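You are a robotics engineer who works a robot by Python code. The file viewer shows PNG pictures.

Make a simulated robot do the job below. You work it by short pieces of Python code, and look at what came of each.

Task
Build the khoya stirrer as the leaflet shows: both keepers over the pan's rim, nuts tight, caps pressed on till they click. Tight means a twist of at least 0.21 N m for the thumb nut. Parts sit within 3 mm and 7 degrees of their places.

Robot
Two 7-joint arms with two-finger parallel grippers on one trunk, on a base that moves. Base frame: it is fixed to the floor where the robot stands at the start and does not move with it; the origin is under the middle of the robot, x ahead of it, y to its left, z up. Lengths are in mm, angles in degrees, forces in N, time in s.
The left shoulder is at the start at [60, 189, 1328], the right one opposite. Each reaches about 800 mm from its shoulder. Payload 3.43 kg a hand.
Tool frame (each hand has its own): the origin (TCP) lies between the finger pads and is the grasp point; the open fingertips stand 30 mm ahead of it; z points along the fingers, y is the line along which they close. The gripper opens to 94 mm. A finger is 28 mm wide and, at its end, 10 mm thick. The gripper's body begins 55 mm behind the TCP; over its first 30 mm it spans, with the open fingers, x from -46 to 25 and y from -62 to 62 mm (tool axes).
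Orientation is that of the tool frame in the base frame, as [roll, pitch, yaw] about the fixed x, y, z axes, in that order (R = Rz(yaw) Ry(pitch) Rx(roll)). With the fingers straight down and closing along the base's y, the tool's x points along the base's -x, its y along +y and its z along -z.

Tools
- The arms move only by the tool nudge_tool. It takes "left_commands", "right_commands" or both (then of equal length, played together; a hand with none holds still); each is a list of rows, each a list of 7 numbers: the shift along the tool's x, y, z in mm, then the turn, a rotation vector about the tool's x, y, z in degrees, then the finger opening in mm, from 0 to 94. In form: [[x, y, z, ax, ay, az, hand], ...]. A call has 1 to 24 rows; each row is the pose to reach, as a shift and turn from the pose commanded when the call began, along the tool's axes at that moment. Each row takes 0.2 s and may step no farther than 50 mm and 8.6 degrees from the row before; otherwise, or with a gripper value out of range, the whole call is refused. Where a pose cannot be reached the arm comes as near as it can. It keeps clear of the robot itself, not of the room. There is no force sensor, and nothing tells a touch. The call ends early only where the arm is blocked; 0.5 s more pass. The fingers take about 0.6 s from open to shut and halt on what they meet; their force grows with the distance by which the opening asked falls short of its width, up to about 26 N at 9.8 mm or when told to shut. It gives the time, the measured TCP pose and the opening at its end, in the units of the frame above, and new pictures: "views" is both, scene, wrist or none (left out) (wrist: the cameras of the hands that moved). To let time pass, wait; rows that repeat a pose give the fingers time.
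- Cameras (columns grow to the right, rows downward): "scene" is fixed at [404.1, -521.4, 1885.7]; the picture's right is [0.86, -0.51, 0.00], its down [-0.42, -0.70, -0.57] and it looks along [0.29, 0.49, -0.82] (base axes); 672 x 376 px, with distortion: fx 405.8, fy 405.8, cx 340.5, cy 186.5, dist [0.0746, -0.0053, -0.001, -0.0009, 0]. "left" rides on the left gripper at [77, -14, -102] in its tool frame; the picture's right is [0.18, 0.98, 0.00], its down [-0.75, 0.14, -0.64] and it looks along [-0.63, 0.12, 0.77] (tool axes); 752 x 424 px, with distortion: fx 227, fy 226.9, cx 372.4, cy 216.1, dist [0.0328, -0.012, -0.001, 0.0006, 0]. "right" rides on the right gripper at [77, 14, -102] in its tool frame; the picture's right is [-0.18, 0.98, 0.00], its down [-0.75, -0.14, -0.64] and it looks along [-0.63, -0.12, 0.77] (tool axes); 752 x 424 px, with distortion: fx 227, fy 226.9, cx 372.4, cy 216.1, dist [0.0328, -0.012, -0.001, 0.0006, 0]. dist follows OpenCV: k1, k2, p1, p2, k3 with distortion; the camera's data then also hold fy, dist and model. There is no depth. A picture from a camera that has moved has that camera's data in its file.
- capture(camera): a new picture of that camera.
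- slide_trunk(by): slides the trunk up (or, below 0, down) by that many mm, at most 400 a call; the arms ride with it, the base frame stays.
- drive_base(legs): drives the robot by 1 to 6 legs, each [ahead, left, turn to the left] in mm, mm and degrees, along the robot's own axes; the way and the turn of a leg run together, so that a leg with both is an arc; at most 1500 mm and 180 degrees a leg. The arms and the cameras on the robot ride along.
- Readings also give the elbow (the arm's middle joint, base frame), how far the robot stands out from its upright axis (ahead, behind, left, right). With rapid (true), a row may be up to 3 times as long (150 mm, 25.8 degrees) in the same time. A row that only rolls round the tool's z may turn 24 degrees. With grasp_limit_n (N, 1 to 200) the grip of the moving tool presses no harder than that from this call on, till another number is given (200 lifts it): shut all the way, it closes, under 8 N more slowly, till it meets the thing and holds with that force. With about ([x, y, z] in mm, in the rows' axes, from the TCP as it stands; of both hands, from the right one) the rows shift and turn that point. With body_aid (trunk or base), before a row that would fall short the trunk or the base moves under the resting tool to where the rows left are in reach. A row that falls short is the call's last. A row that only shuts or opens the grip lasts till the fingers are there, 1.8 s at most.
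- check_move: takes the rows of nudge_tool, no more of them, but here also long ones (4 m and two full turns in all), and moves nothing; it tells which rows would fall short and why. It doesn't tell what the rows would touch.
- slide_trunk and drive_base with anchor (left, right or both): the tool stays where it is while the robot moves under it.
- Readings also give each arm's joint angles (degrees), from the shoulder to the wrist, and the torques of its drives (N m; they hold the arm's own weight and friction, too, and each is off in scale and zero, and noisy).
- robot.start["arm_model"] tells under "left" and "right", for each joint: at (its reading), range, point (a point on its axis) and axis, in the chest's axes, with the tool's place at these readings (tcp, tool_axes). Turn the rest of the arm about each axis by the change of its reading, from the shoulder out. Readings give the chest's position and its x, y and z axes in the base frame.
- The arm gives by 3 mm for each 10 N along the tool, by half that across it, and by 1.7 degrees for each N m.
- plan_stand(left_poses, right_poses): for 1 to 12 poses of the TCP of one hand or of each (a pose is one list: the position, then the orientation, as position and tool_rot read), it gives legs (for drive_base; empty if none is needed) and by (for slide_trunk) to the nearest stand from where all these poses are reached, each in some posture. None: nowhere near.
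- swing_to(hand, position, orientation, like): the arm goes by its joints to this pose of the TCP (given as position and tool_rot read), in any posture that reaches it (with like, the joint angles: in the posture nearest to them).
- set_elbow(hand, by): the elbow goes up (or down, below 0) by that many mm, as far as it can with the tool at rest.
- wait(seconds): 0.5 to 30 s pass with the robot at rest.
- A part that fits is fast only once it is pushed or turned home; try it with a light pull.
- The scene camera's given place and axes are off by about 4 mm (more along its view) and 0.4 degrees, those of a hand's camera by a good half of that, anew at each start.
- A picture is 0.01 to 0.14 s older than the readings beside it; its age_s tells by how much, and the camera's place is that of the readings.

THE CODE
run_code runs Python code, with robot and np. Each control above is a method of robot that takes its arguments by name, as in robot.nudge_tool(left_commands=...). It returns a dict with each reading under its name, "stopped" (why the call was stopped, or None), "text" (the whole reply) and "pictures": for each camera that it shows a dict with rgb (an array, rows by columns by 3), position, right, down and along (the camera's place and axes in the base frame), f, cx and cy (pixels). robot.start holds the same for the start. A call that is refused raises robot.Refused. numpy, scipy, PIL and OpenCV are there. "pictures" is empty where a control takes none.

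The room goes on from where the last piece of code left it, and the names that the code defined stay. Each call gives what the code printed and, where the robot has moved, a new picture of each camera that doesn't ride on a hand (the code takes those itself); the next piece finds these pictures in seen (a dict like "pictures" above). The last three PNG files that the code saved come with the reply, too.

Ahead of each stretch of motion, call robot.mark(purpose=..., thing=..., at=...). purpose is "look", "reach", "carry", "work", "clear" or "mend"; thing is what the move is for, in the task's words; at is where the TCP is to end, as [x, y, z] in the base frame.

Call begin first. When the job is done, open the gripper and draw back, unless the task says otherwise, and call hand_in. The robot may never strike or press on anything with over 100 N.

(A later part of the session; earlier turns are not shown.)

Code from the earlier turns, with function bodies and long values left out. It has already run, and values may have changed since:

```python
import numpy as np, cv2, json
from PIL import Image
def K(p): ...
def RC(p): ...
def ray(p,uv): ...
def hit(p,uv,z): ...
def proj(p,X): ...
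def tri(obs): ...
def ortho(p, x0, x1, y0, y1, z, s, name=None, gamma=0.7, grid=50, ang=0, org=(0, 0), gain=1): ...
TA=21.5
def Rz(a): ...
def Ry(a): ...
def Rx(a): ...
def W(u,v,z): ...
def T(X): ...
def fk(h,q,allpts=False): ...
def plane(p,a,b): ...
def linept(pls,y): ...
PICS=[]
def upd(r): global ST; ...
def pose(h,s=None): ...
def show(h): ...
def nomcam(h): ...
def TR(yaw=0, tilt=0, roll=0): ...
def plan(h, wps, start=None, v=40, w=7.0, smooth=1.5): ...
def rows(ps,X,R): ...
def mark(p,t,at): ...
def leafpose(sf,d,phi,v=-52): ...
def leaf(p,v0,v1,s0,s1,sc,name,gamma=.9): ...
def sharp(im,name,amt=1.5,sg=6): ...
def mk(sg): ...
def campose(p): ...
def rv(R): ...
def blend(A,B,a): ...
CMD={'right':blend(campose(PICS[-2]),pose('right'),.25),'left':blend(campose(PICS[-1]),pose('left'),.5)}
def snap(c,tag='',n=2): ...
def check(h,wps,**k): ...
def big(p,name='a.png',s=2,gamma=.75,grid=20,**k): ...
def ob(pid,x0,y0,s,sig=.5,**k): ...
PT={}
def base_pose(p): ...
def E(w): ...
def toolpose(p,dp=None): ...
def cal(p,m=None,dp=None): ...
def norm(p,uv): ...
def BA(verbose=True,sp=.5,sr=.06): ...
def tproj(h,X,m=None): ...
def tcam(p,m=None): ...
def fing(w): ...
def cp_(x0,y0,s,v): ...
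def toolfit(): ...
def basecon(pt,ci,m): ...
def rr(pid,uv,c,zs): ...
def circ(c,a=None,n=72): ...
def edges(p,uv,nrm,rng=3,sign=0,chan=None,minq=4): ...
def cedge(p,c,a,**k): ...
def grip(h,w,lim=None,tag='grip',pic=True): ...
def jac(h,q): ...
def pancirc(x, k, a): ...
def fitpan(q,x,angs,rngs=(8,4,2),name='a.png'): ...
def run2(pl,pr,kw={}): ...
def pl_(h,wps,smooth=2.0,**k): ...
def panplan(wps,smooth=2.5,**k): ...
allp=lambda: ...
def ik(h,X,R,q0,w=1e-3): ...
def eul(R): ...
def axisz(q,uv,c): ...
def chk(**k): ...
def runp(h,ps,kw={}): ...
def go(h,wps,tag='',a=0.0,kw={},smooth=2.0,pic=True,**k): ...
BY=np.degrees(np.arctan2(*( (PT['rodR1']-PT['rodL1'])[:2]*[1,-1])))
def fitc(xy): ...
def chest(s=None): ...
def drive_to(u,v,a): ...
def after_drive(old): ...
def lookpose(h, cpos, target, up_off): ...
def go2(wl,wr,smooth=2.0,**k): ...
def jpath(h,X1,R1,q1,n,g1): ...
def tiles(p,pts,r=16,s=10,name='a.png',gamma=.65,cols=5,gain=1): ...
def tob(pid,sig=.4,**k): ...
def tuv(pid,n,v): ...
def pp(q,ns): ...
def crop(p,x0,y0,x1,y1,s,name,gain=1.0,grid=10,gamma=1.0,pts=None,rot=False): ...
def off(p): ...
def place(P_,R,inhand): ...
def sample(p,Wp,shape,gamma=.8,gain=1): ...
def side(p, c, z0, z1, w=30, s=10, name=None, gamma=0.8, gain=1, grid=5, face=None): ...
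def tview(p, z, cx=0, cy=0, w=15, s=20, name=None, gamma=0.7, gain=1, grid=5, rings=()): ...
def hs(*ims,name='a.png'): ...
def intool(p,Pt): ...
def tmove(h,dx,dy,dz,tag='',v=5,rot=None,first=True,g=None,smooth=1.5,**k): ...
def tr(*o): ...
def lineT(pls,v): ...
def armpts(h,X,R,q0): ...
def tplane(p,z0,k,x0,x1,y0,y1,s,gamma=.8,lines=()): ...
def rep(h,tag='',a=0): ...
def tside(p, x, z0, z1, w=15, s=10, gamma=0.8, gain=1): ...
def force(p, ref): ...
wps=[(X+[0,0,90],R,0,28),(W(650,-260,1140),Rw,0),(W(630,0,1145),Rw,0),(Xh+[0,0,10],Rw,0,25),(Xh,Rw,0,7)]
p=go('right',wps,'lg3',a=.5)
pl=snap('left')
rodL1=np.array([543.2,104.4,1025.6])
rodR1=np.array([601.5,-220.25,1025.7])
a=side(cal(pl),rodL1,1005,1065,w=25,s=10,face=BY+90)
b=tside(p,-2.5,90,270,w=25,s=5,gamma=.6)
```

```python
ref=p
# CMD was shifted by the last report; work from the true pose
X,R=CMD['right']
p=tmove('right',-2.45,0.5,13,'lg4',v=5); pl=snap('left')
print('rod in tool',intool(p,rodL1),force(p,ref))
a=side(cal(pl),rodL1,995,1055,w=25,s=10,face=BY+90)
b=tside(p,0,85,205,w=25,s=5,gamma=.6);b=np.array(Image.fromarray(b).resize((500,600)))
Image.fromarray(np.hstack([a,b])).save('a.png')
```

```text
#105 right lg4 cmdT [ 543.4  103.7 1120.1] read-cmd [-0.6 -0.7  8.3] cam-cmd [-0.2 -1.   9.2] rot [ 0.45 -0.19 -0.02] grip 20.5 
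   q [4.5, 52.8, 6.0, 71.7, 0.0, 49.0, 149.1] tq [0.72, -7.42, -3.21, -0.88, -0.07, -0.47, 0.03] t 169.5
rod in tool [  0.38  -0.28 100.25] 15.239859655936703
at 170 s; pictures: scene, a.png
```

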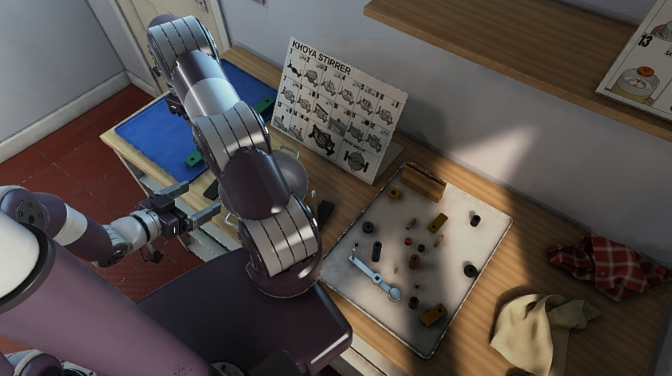

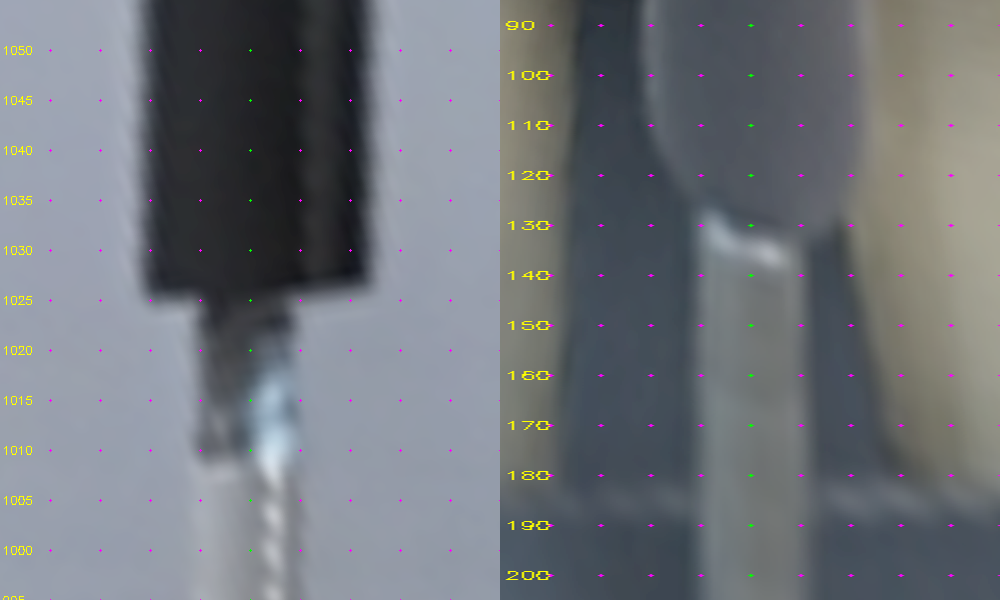

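```python
def meas(p,pl,rod,zs=(1030,1045),zr=(1012,1022)):
    im=side(cal(pl),rod,995,1055,w=25,s=10,face=BY+90,grid=1000).astype(float).mean(2)
    return im
p=tmove('right',0.8,0.5,-7.5,'lg5',v=5); pl=snap('left')
print('rod in tool',intool(p,rodL1),force(p,ref))
a=side(cal(pl),rodL1,995,1055,w=25,s=10,face=BY+90)
b=tside(p,0,85,205,w=25,s=5,gamma=.6);b=np.array(Image.fromarray(b).resize((500,600)))
Image.fromarray(np.hstack([a,b])).save('a.png')
```

```text
#107 right lg5 cmdT [ 543.8  104.6 1127.6] read-cmd [ 0.5 -3.4 -2. ] cam-cmd [ 1.8 -1.9  1. ] rot [ 0.27  0.   -0.16] grip 20.6 
   q [4.7, 52.3, 6.2, 72.2, 0.1, 48.8, 148.9] tq [0.02, -14.76, -9.69, -4.35, -0.13, 0.1, 0.05] t 170.8
rod in tool [  1.11  -1.27 101.89] -0.020407602036741926
at 171 s; pictures: scene, a.png
```

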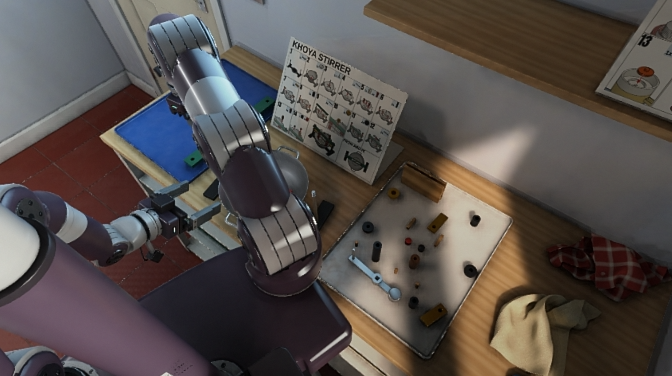

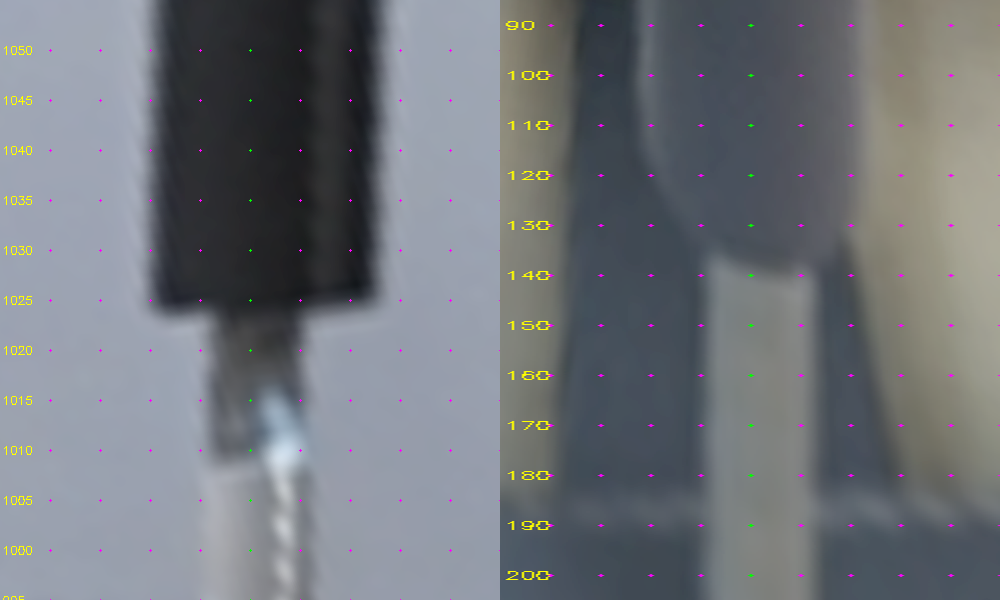

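```python
p=tmove('right',1.5,-0.7,15,'lg6',v=5); pl=snap('left')
print('rod in tool',intool(p,rodL1),force(p,ref))
a=side(cal(pl),rodL1,985,1045,w=25,s=10,face=BY+90)
b=tside(p,0,85,205,w=25,s=5,gamma=.6);b=np.array(Image.fromarray(b).resize((500,600)))
Image.fromarray(np.hstack([a,b])).save('a.png')
```

```text
#109 right lg6 cmdT [ 542.8  105.9 1112.6] read-cmd [-1.5 -2.7 -0.8] cam-cmd [ 1.2 -3.1  0. ] rot [ 0.03 -0.22 -0.1 ] grip 20.6 
   q [4.3, 53.9, 6.8, 71.4, -0.2, 47.5, 149.4] tq [-0.47, -15.47, -9.35, -4.22, 0.03, -0.05, 0.11] t 172.1
rod in tool [ 0.16  0.03 86.82] -0.4650304816494391
at 172 s; pictures: scene, a.png
```

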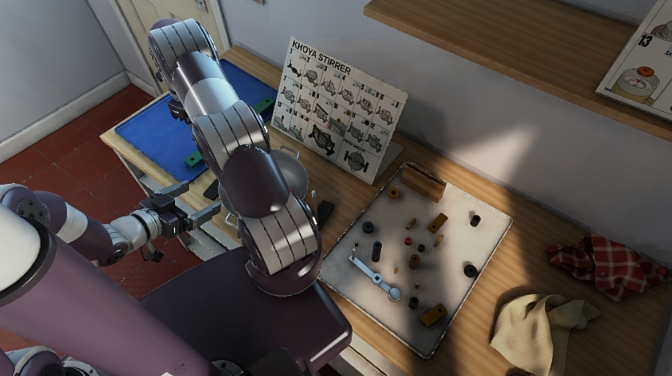

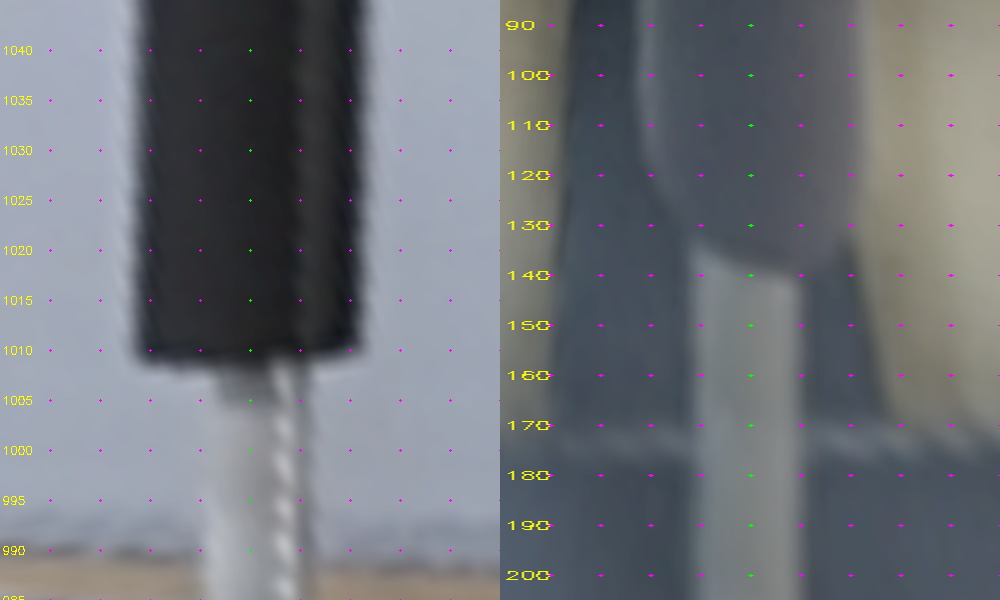

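```python
p=tmove('right',-0.5,0.2,136,'lg7',v=18,first=False); pl=snap('left')
print('rod in tool',intool(p,rodL1),force(p,ref))
b=tside(p,0,85,145,w=25,s=10,gamma=.6)
Image.fromarray(b).save('a.png')
Image.fromarray(p['rgb'][60:260,280:480]).resize((900,900),Image.BICUBIC).save('b.png')
```

```text
#111 right lg7 cmdT [543.1 105.7 976.6] read-cmd [ 0.3 -0.9 -0.4] cam-cmd [ 1.3 -1.2 -0. ] rot [-0.01 -0.03 -0.05] grip 20.6 
   q [4.5, 72.0, 9.3, 60.1, 0.0, 38.4, 149.1] tq [-0.03, -15.13, -9.15, -3.51, -0.04, -0.19, 0.09] t 174.4
rod in tool [ -0.37  -0.53 -49.09] 0.3932535855730209
at 174 s; pictures: scene, a.png, b.png
```

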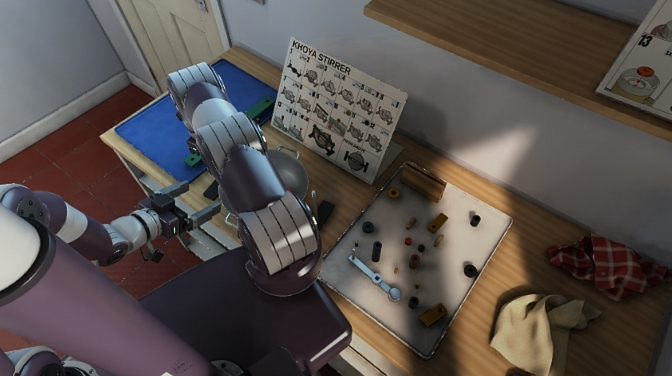

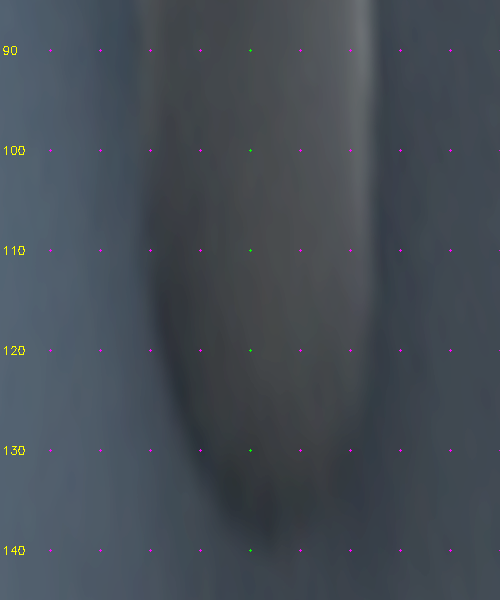

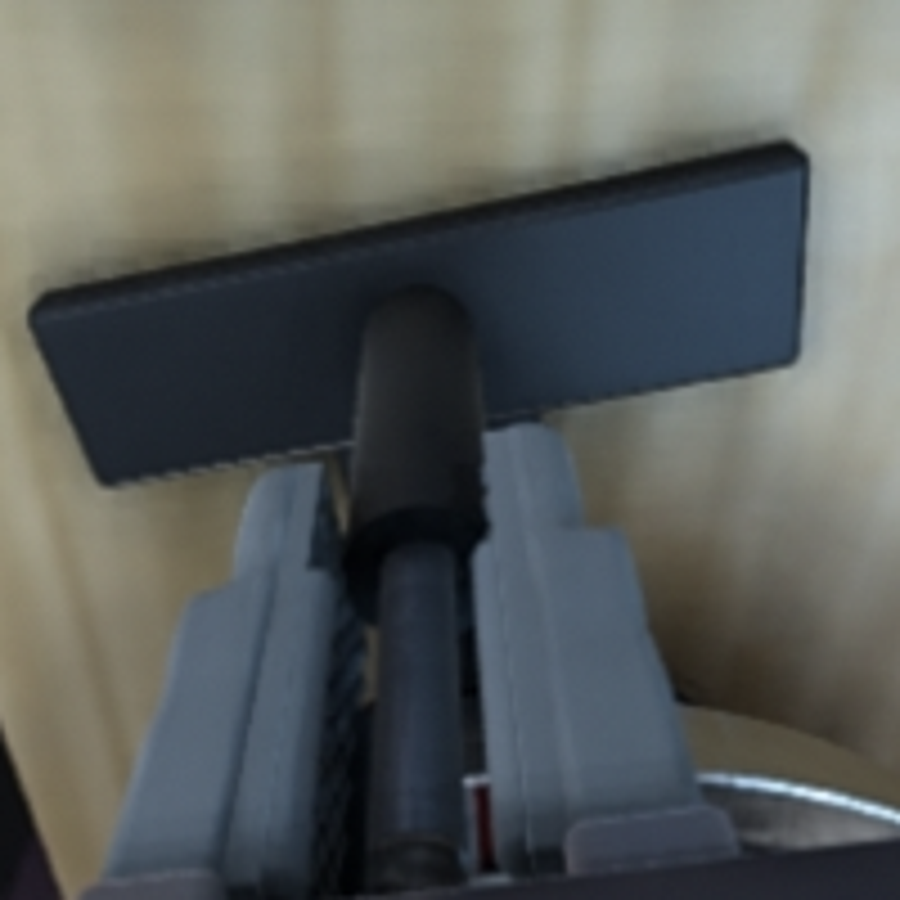

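```python
X,R=CMD['right']
mark('clear','long spacer',X+[0,0,110])
p=grip('right',42)
Image.fromarray(p['rgb'][60:260,280:480]).resize((700,700),Image.BICUBIC).save('a.png')
Rw=TR(-80)
mark('reach','long spacer',W(613.1,-418.6,965.5))
wps=[(X+[0,0,95],R,42),(W(560,20,1105),Rw,42),(W(605,-330,1095),Rw,42),(W(613.1,-418.6,1010),Rw,42),(W(613.1,-418.6,990),Rw,42,10)]
p=go('right',wps,'lg8',a=.5); pl=snap('left')
c=intool(p,PT['long2']);print(c)
tview(p,c[2],0,0,w=20,s=20,name='b.png',rings=[(c[0],c[1],10.5),(c[0],c[1],5.3)],gamma=.5)
side(cal(pl),rodL1,900,1040,w=40,s=6,face=BY+90,name='c.png')
```

```text
#113 grip grip 42.3 read-cmd [ 0.4 -0.5 -0.7] cam-cmd [ 1.3 -0.8 -0.3] tq [-0.1, -16.21, -8.73, -3.3, 0.02, -0.06, 0.04] t 175.0
#114 right lg8 cmdT [ 613.1 -418.6  990. ] read-cmd [ 0.5 -0.9 -0.8] cam-cmd [ 1.2 -2.3  0.6] rot [ 0.04  0.08 -0.04] grip 42.3 
   q [84.1, 34.7, 42.4, 109.7, -1.4, -6.9, 70.9] tq [-0.15, -9.82, -5.47, 0.04, 0.1, -0.06, 0.02] t 179.5
[ 1.63 -0.5  42.4 ]
at 180 s; pictures: scene, a.png, b.png, c.png
```

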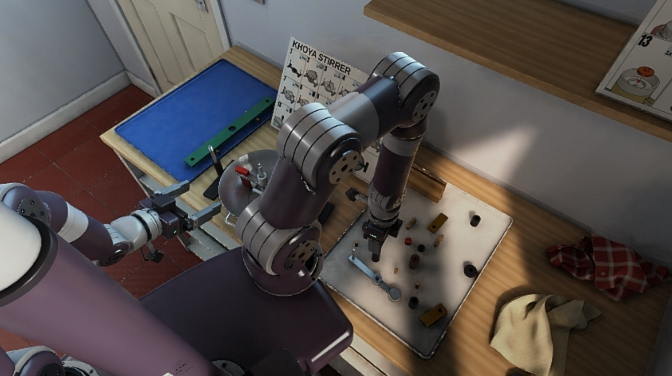

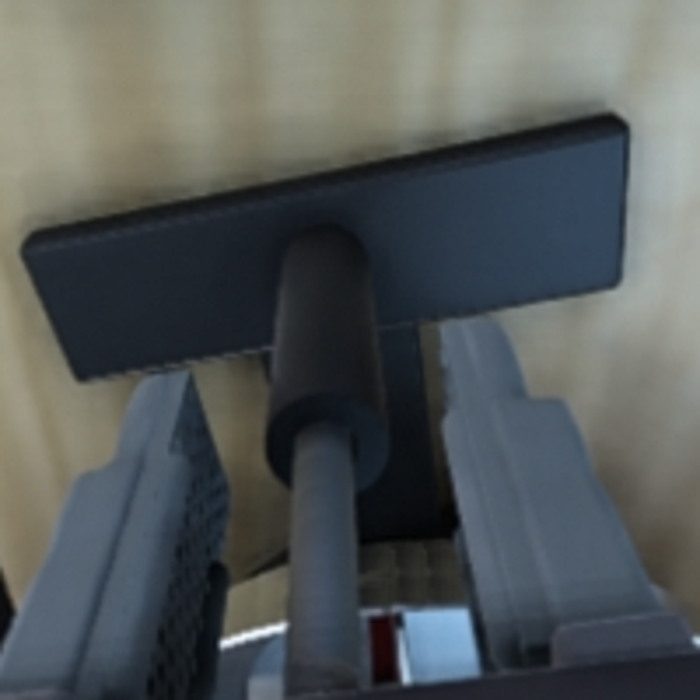

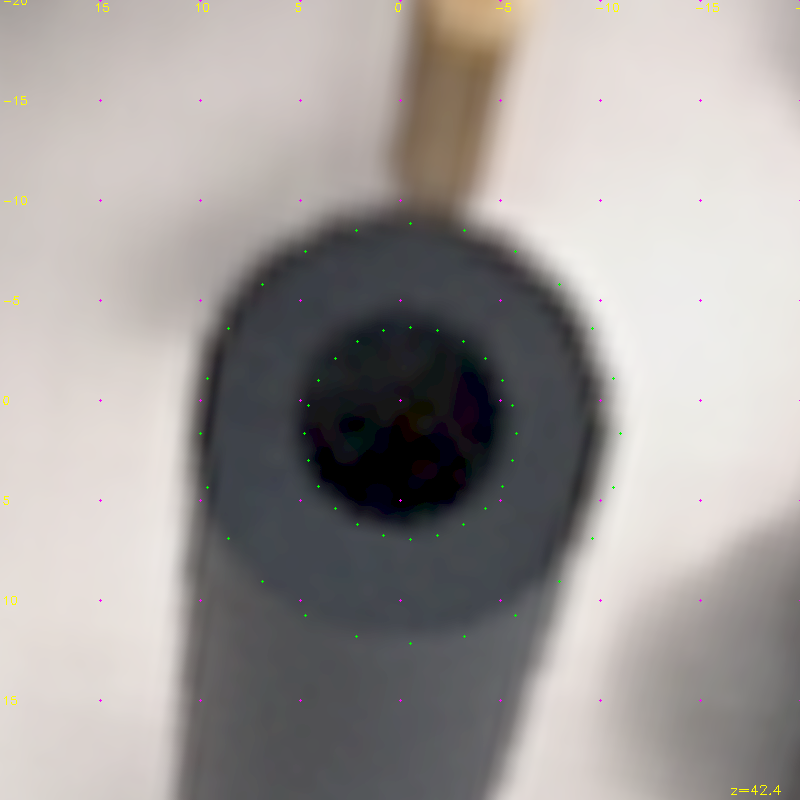

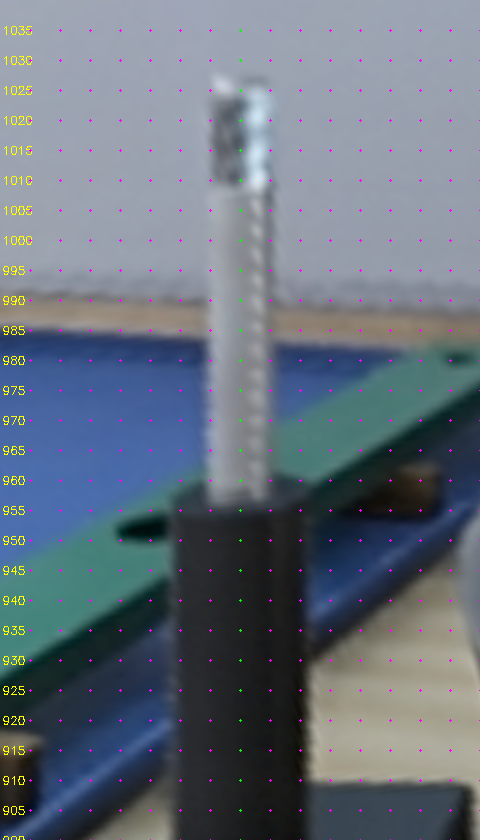

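```python
p=tmove('right',0.7,0.1,24.5,'lg9',v=10)
p=grip('right',0)
a=tview(p,17.7,0,0,w=15,s=16,rings=[(0,0,10.5),(0,0,5.3)],gamma=.5)
b=tview(p,101.2,0,0,w=15,s=16,rings=[(0,0,10.5)],gamma=.5)
Image.fromarray(np.hstack([a,b])).save('a.png')
Xh=W(601.5,-220.25,1132.5)
X,R=CMD['right']
wps=[(X+[0,0,90],R,0),(W(610,-370,1130),Rw,0),(W(603,-250,1146),Rw,0),(Xh+[0,0,10],Rw,0,10),(Xh,Rw,0,5)]
print(check('right',wps))
```

```text
#116 right lg9 cmdT [ 613.8 -419.3  965.5] read-cmd [-0.2 -0.5  0.3] cam-cmd [-1.3 -1.2 -0.3] rot [ 0.1   0.   -0.05] grip 42.3 
   q [84.1, 39.5, 43.6, 105.9, -1.0, -9.0, 70.5] tq [-0.31, -10.64, -5.5, 0.28, 0.08, -0.04, 0.03] t 180.6
#117 grip grip 20.9 read-cmd [-0.1 -0.8  0.6] cam-cmd [-1.2 -1.5 -0.1] tq [-0.41, -10.12, -5.48, 0.05, 0.09, 0.03, -0.01] t 181.2
15 every row is in reach
{'stopped': None, 'text': 'every row is in reach', 'every row is in reach': '', 'pictures': {}}
at 181 s; pictures: scene, a.png
```

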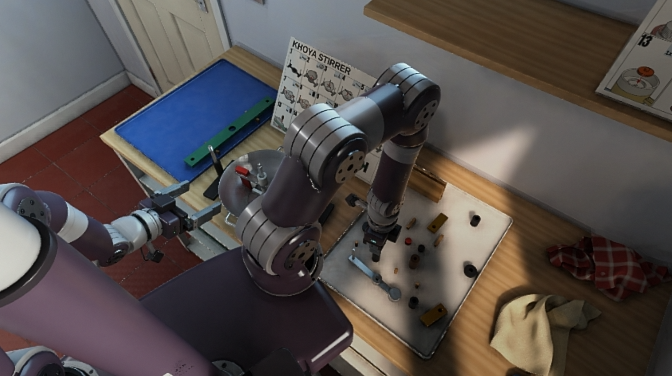

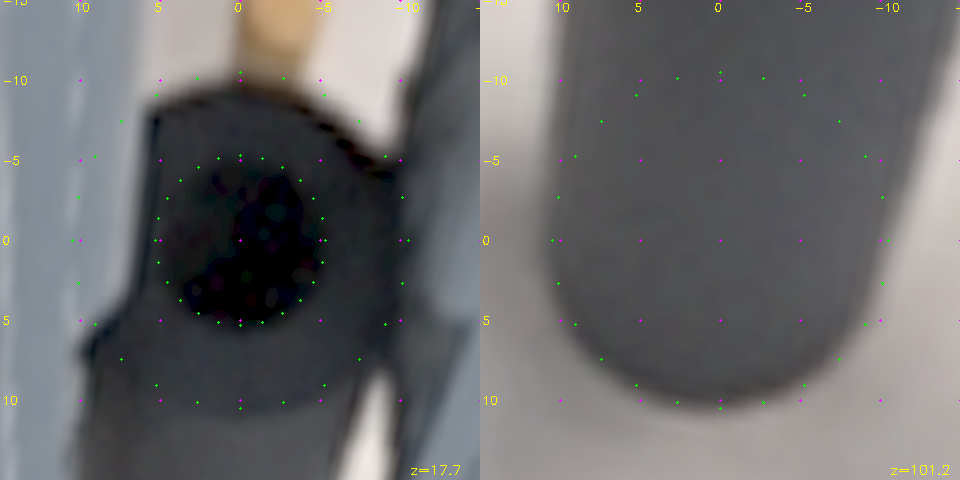

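```python
mark('carry','long spacer',W(601.5,-220.25,976))
p=go('right',wps,'lg10',a=.5); pl=snap('left')
def rodviews(p,pl,rod,z0=1000,z1=1060,tz=(85,205),x=0):
    print('rod in tool',intool(p,rod).round(2))
    a=side(cal(pl),rod,z0,z1,w=25,s=10,face=BY+90)
    b=tside(p,x,tz[0],tz[1],w=25,s=10,gamma=.6);b=np.array(Image.fromarray(b).resize((500,a.shape[0]),Image.LANCZOS))
    Image.fromarray(np.hstack([a,b])).save('a.png')
rodviews(p,pl,rodR1)
Image.fromarray(p['rgb'][60:260,280:480]).resize((800,800),Image.BICUBIC).save('b.png')
```

```text
#118 right lg10 cmdT [ 601.5 -220.2 1132.5] read-cmd [ 0.9 -2.3 -0.3] cam-cmd [ 0.4 -1.1 -0.9] rot [ 0.04 -0.07 -0.02] grip 20.9 
   q [41.1, 13.6, 28.3, 120.8, 0.0, 17.1, 112.5] tq [0.4, -7.9, -6.81, -2.42, 0.01, 0.03, -0.01] t 184.5
rod in tool [  1.58  -0.38 106.21]
at 185 s; pictures: scene, a.png, b.png
```

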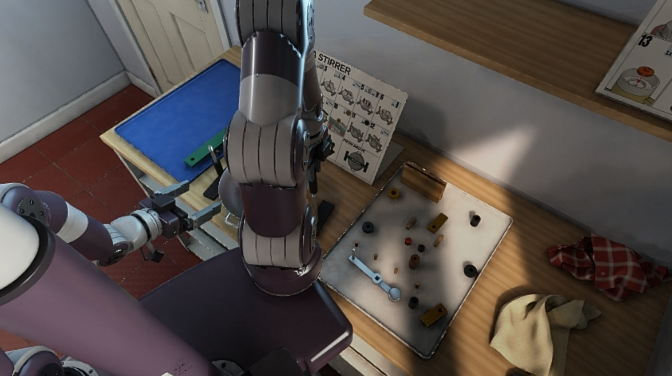

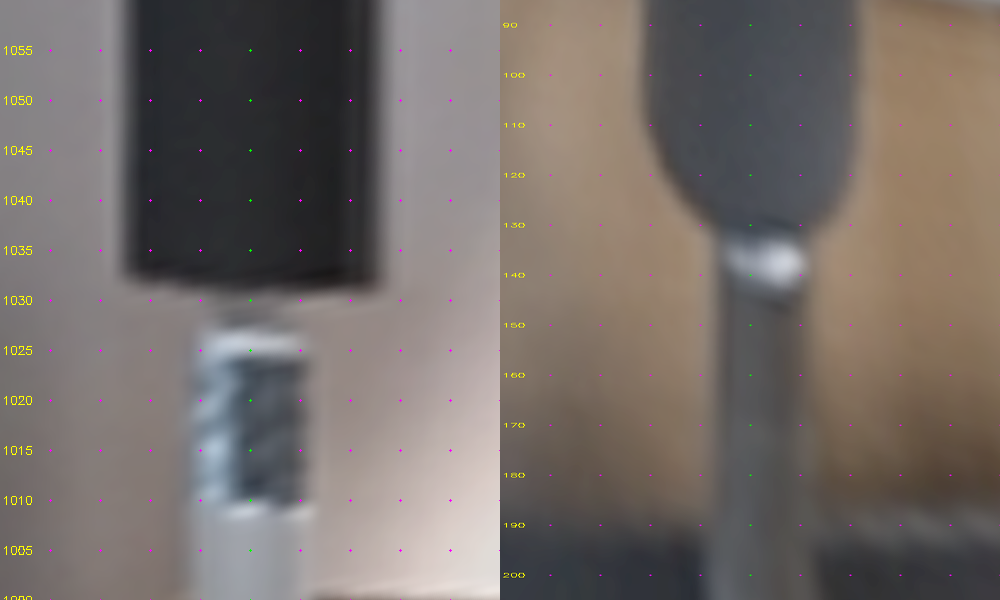

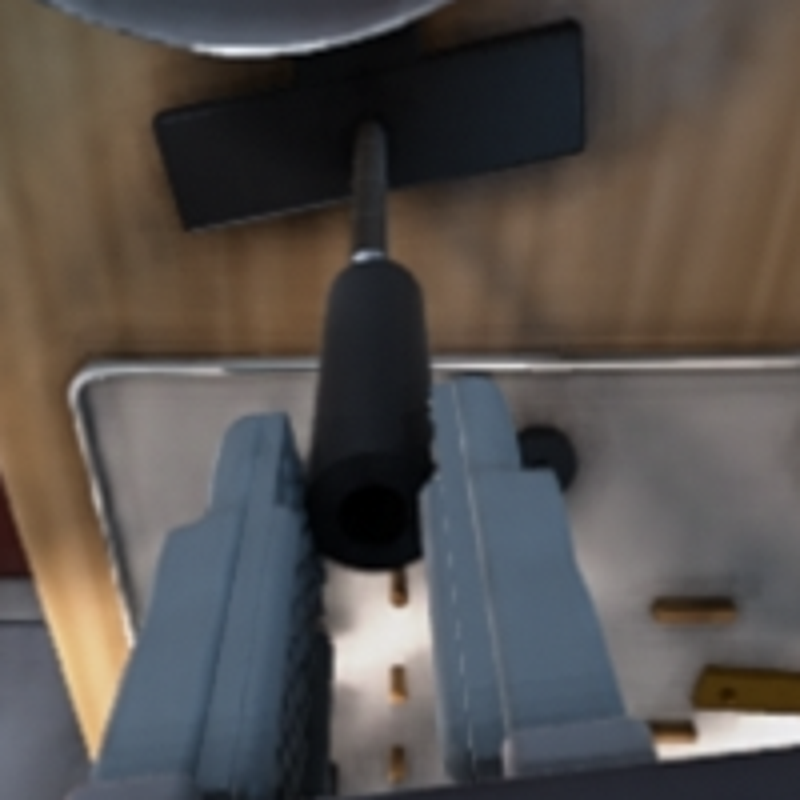

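```python
ref=p
p=tmove('right',0.8,-0.9,9,'lg11',v=4); pl=snap('left')
print(force(p,ref));rodviews(p,pl,rodR1)
```

```text
#120 right lg11 cmdT [ 600.9 -220.9 1123. ] read-cmd [-0.7  1.   1.1] cam-cmd [-0.1 -1.   1.3] rot [-0.09 -0.14  0.02] grip 20.9 
   q [41.0, 14.9, 29.1, 120.3, 0.0, 15.6, 112.7] tq [0.07, -8.43, -6.64, -1.86, -0.02, -0.06, 0.08] t 185.7
-0.32732477745888927
rod in tool [ 0.78  0.78 98.08]
at 186 s; pictures: scene, a.png
```

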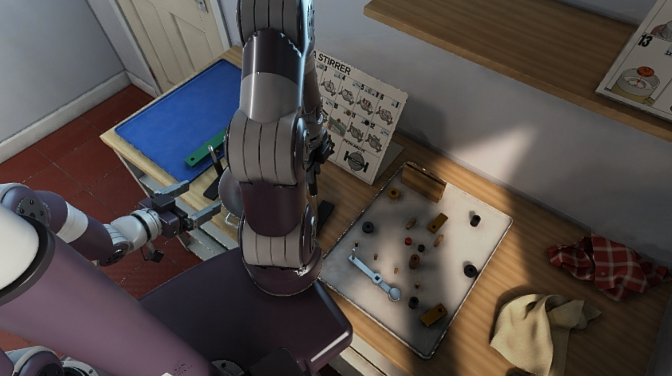

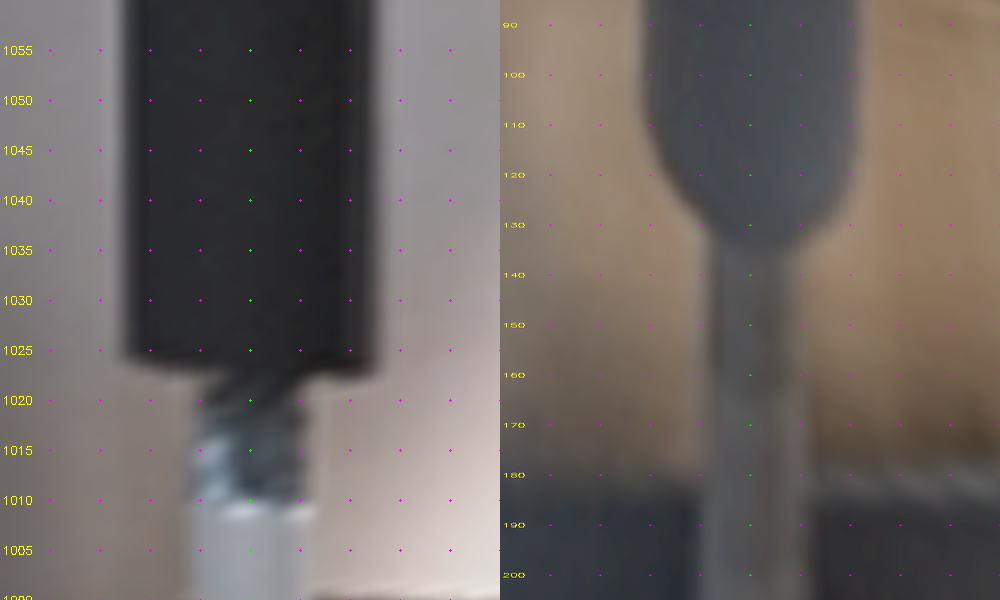

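```python
p=tmove('right',0.2,0.2,147.5,'lg12',v=18,first=False); pl=snap('left')
print(force(p,ref))
Image.fromarray(p['rgb'][60:260,280:480]).resize((700,700),Image.BICUBIC).save('a.png')
for q in PICS:
    if q['cam']=='right':
        o=T(q['position']);d=np.linalg.norm(o-PT['keep2']);d1=np.linalg.norm(o-PT['keep1'])
        if min(d,d1)<300: print(q['id'],q['tag'],o.round(0),round(d),round(d1))
```

```text
#122 right lg12 cmdT [ 601.1 -220.6  975.5] read-cmd [-1.  -0.3  0.1] cam-cmd [ 0.  -0.4 -1. ] rot [ 0.   -0.11 -0.13] grip 20.9 
   q [40.8, 39.8, 39.7, 103.9, 1.1, -3.6, 111.8] tq [-1.38, -10.12, -5.23, -0.39, 0.05, 0.22, 0.03] t 188.2
-2.67962514129141
40 arm1 [ 639. -504. 1123.] 282 294
41 arm2 [ 690. -556. 1046.] 210 211
42 arm3 [ 689. -556.  997.] 171 173
43 grip [ 689. -555.  998.] 173 173
52 bl1 [ 870. -443. 1114.] 410 259
54 bl2 [ 868. -439. 1078.] 390 226
55 grip [ 868. -439. 1078.] 390 226
64 bl7 [ 870. -511. 1107.] 379 247
66 bl8 [ 869. -511. 1078.] 361 219
67 grip [ 868. -511. 1079.] 361 220
86 col1 [ 830. -361. 1059.] 401 233
87 col2 [ 824. -363. 1009.] 376 194
88 grip [ 824. -362. 1009.] 376 194
at 188 s; pictures: scene, a.png
```

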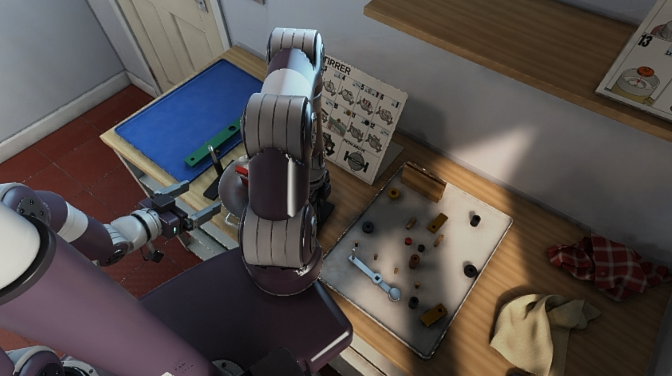

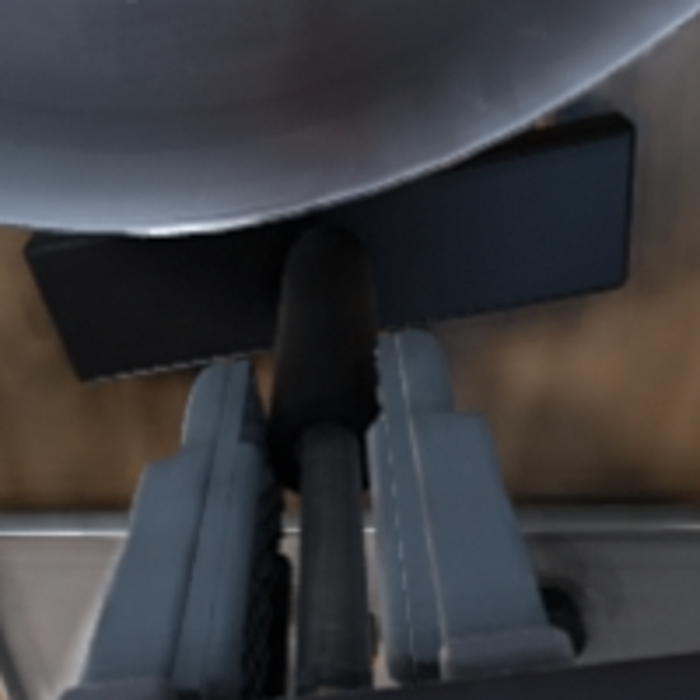

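```python
ims=[ortho(cal(i),510,640,-680,-540,872.7,4,grid=10,ang=TA,gamma=.6) for i in (40,41)]
hs(*ims,name='a.png')
ims=[ortho(cal(i),750,880,-560,-440,872.7,4,grid=10,ang=TA,gamma=.6) for i in (86,66)]
hs(*ims,name='b.png')
sc_=snap('scene');Image.fromarray(sc_['rgb'][150:370,310:530]).resize((880,880),Image.BICUBIC).save('c.png')
```

```text
at 188 s; pictures: a.png, b.png, c.png
```

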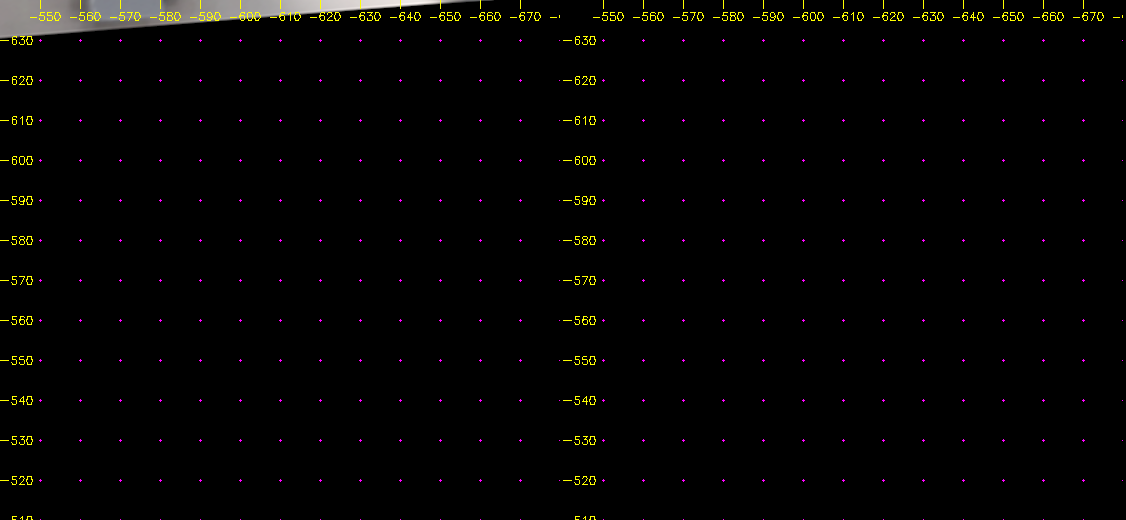

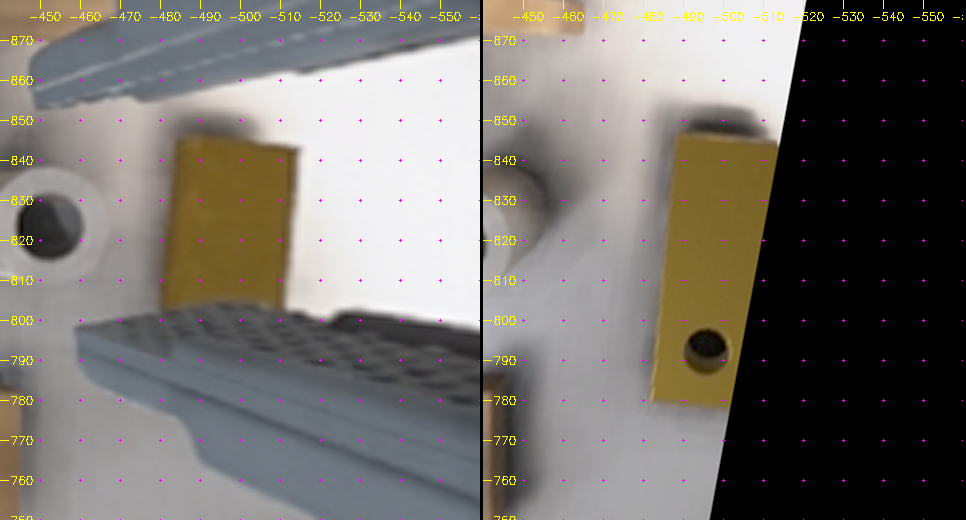

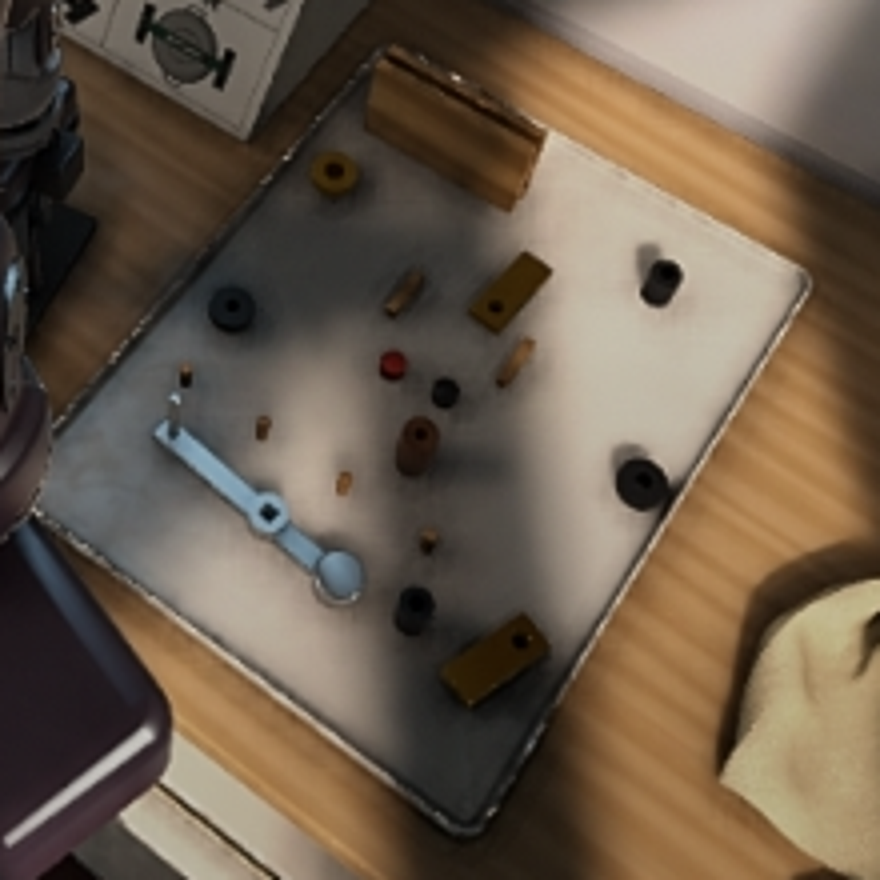

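```python
ims=[ortho(cal(sc_),510,640,-680,-540,872.7,4,grid=10,ang=TA,gamma=.6),ortho(cal(sc_),750,880,-560,-440,872.7,4,grid=10,ang=TA,gamma=.6)]
hs(*ims,name='a.png')
ims=[ortho(cal(i),510,640,-680,-540,872.7,4,grid=10,ang=TA,gamma=.6) for i in (114,116)]
hs(*ims,name='b.png')
```

```text
at 188 s; pictures: a.png, b.png
```

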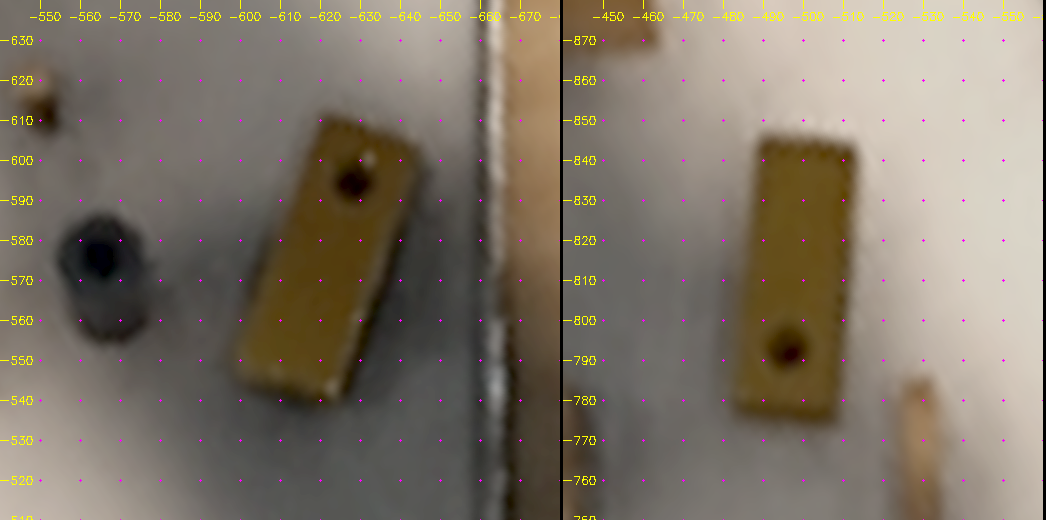

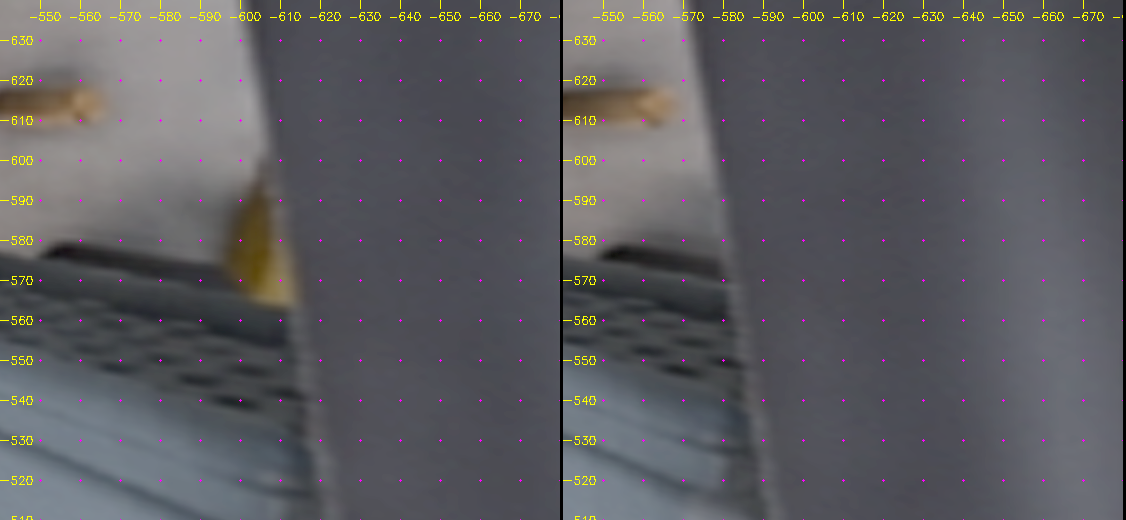

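```python
b=tside(PICS[114],14,-45,40,w=50,s=9,gamma=.7)
Image.fromarray(b).save('a.png')
```

```text
at 188 s; pictures: a.png
```

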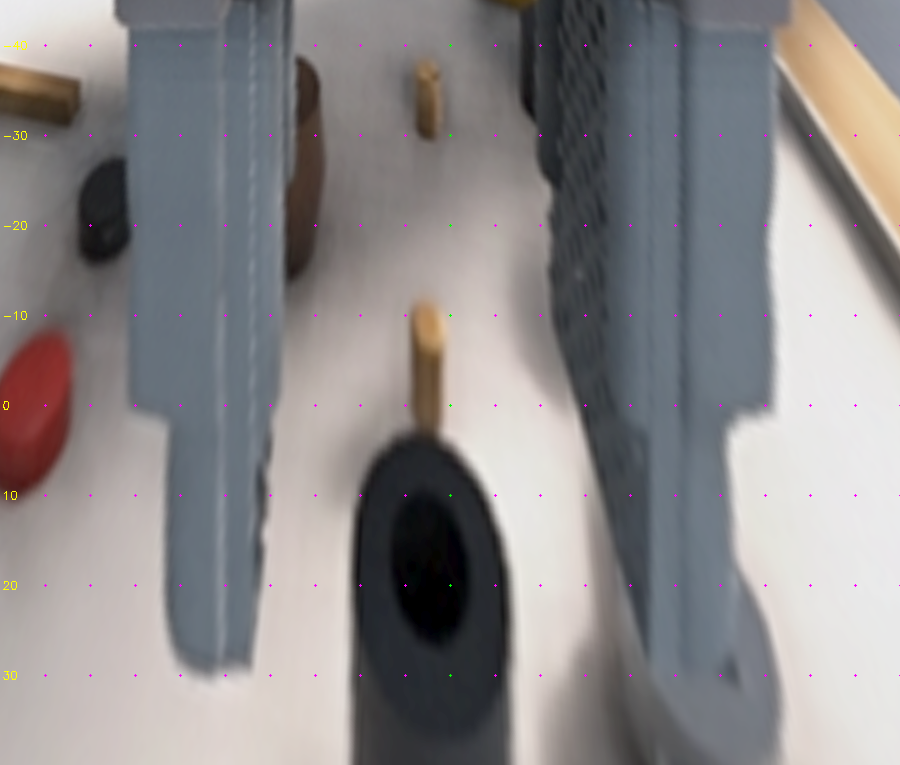

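```python
X,R=CMD['right']
mark('clear','long spacer',X+[0,0,95])
grip('right',38,pic=False)
Rk=TR(161.5)
Xk=place(W(*PT['keep2']),Rk,np.array([22,0,22.8]));print(T(Xk))
mark('reach','keeper',Xk)
wps=[(X+[0,0,92],R,38),(W(597,-300,1080),TR(-100),38),(W(585,-480,1040),TR(-160),38),(Xk+[0,0,60],Rk,38),(Xk+[0,0,17],Rk,38,14)]
p=go('right',wps,'kp1',a=.5); pl=snap('left')
c=intool(p,PT['keep2']);print(c)
tview(p,c[2],0,0,w=45,s=10,name='b.png',rings=[(c[0],c[1],5.3)],gamma=.5)
side(cal(pl),rodR1,900,1040,w=40,s=6,face=BY+90,name='c.png')
```

```text
[ 574.76 -621.24  895.51]
#125 right kp1 cmdT [ 574.8 -621.2  912.5] read-cmd [-0.3  0.1 -0.3] cam-cmd [-1.5  2.5 -0.7] rot [ 0.34  0.07 -0.23] grip 37.7 
   q [123.0, 55.3, 36.2, 88.2, 25.1, 0.5, 124.2] tq [-0.09, -12.53, -5.83, -0.94, 0.04, 0.02, 0.04] t 195.3
[23.46  1.19 39.23]
at 195 s; pictures: scene, b.png, c.png
```

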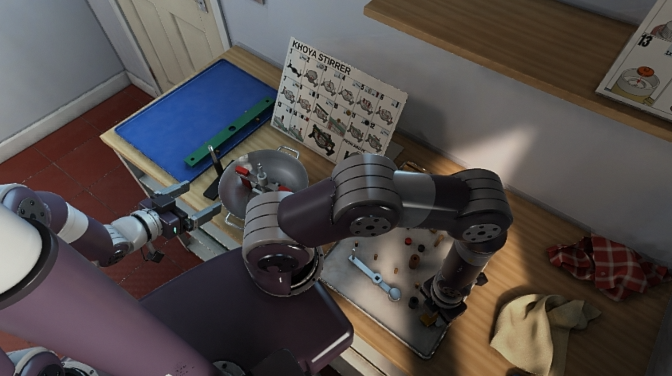

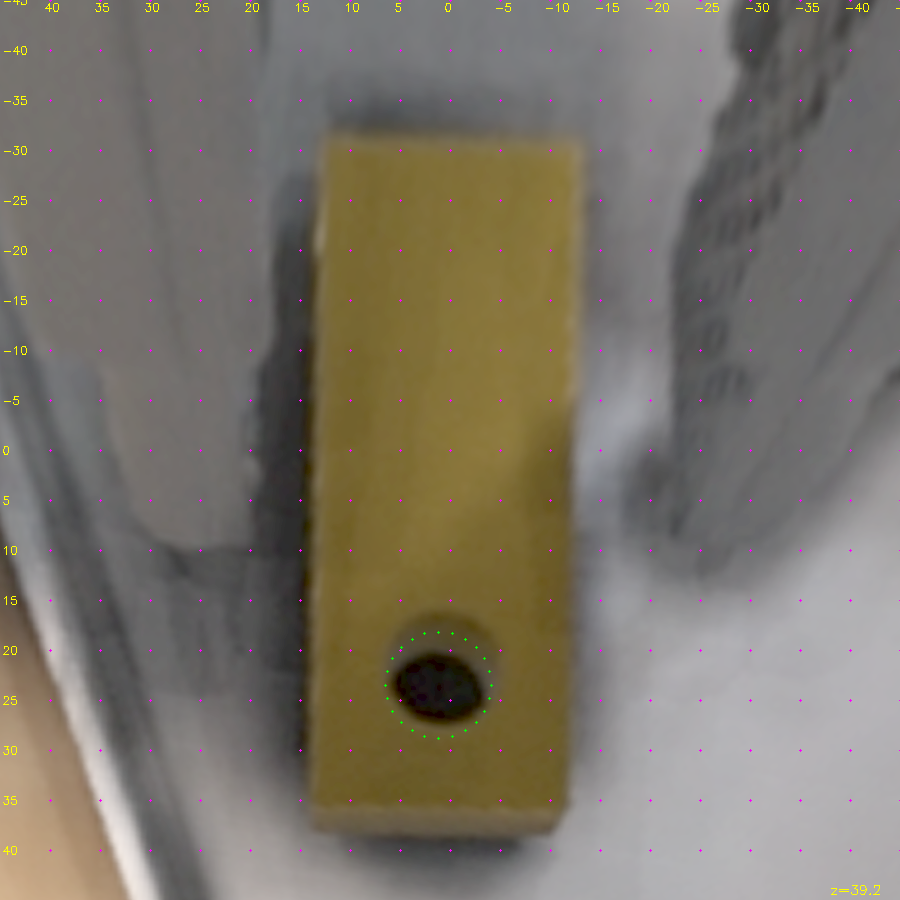

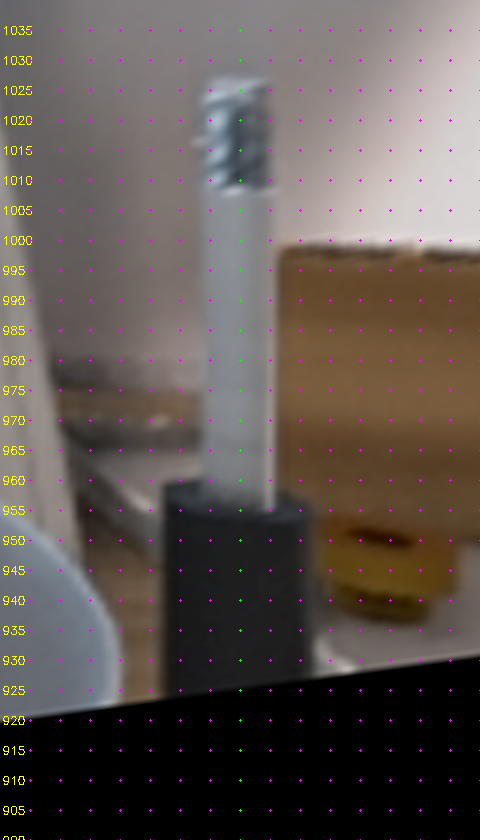

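```python
ref=p
p=tmove('right',0,0.35,16.3,'kp2',v=8,rot=[0,0,1.0]);print(force(p,ref))
p=grip('right',0)
c=intool(p,PT['keep2']);print(c)
tview(p,22.5,0,0,w=45,s=10,name='b.png',rings=[(c[0],c[1],5.3)],gamma=.5)
```

```text
#127 right kp2 cmdT [ 573.8 -620.3  895.8] read-cmd [ 1.7 -1.7 -0.1] cam-cmd [ 1.5 -0.2  0.2] rot [ 0.07  0.02 -0.03] grip 37.7 
   q [123.0, 57.9, 37.3, 84.4, 25.9, 0.4, 124.3] tq [-0.18, -12.03, -6.32, -0.74, 0.03, 0.04, 0.07] t 196.7
0.5323923804914603
#128 grip grip 25.5 read-cmd [ 2.2 -1.5 -0.2] cam-cmd [ 1.9 -0.   0. ] tq [-0.19, -12.16, -6.33, -0.53, 0.02, -0.04, 0.07] t 197.3
[21.87  0.28 22.98]
at 197 s; pictures: scene, b.png
```

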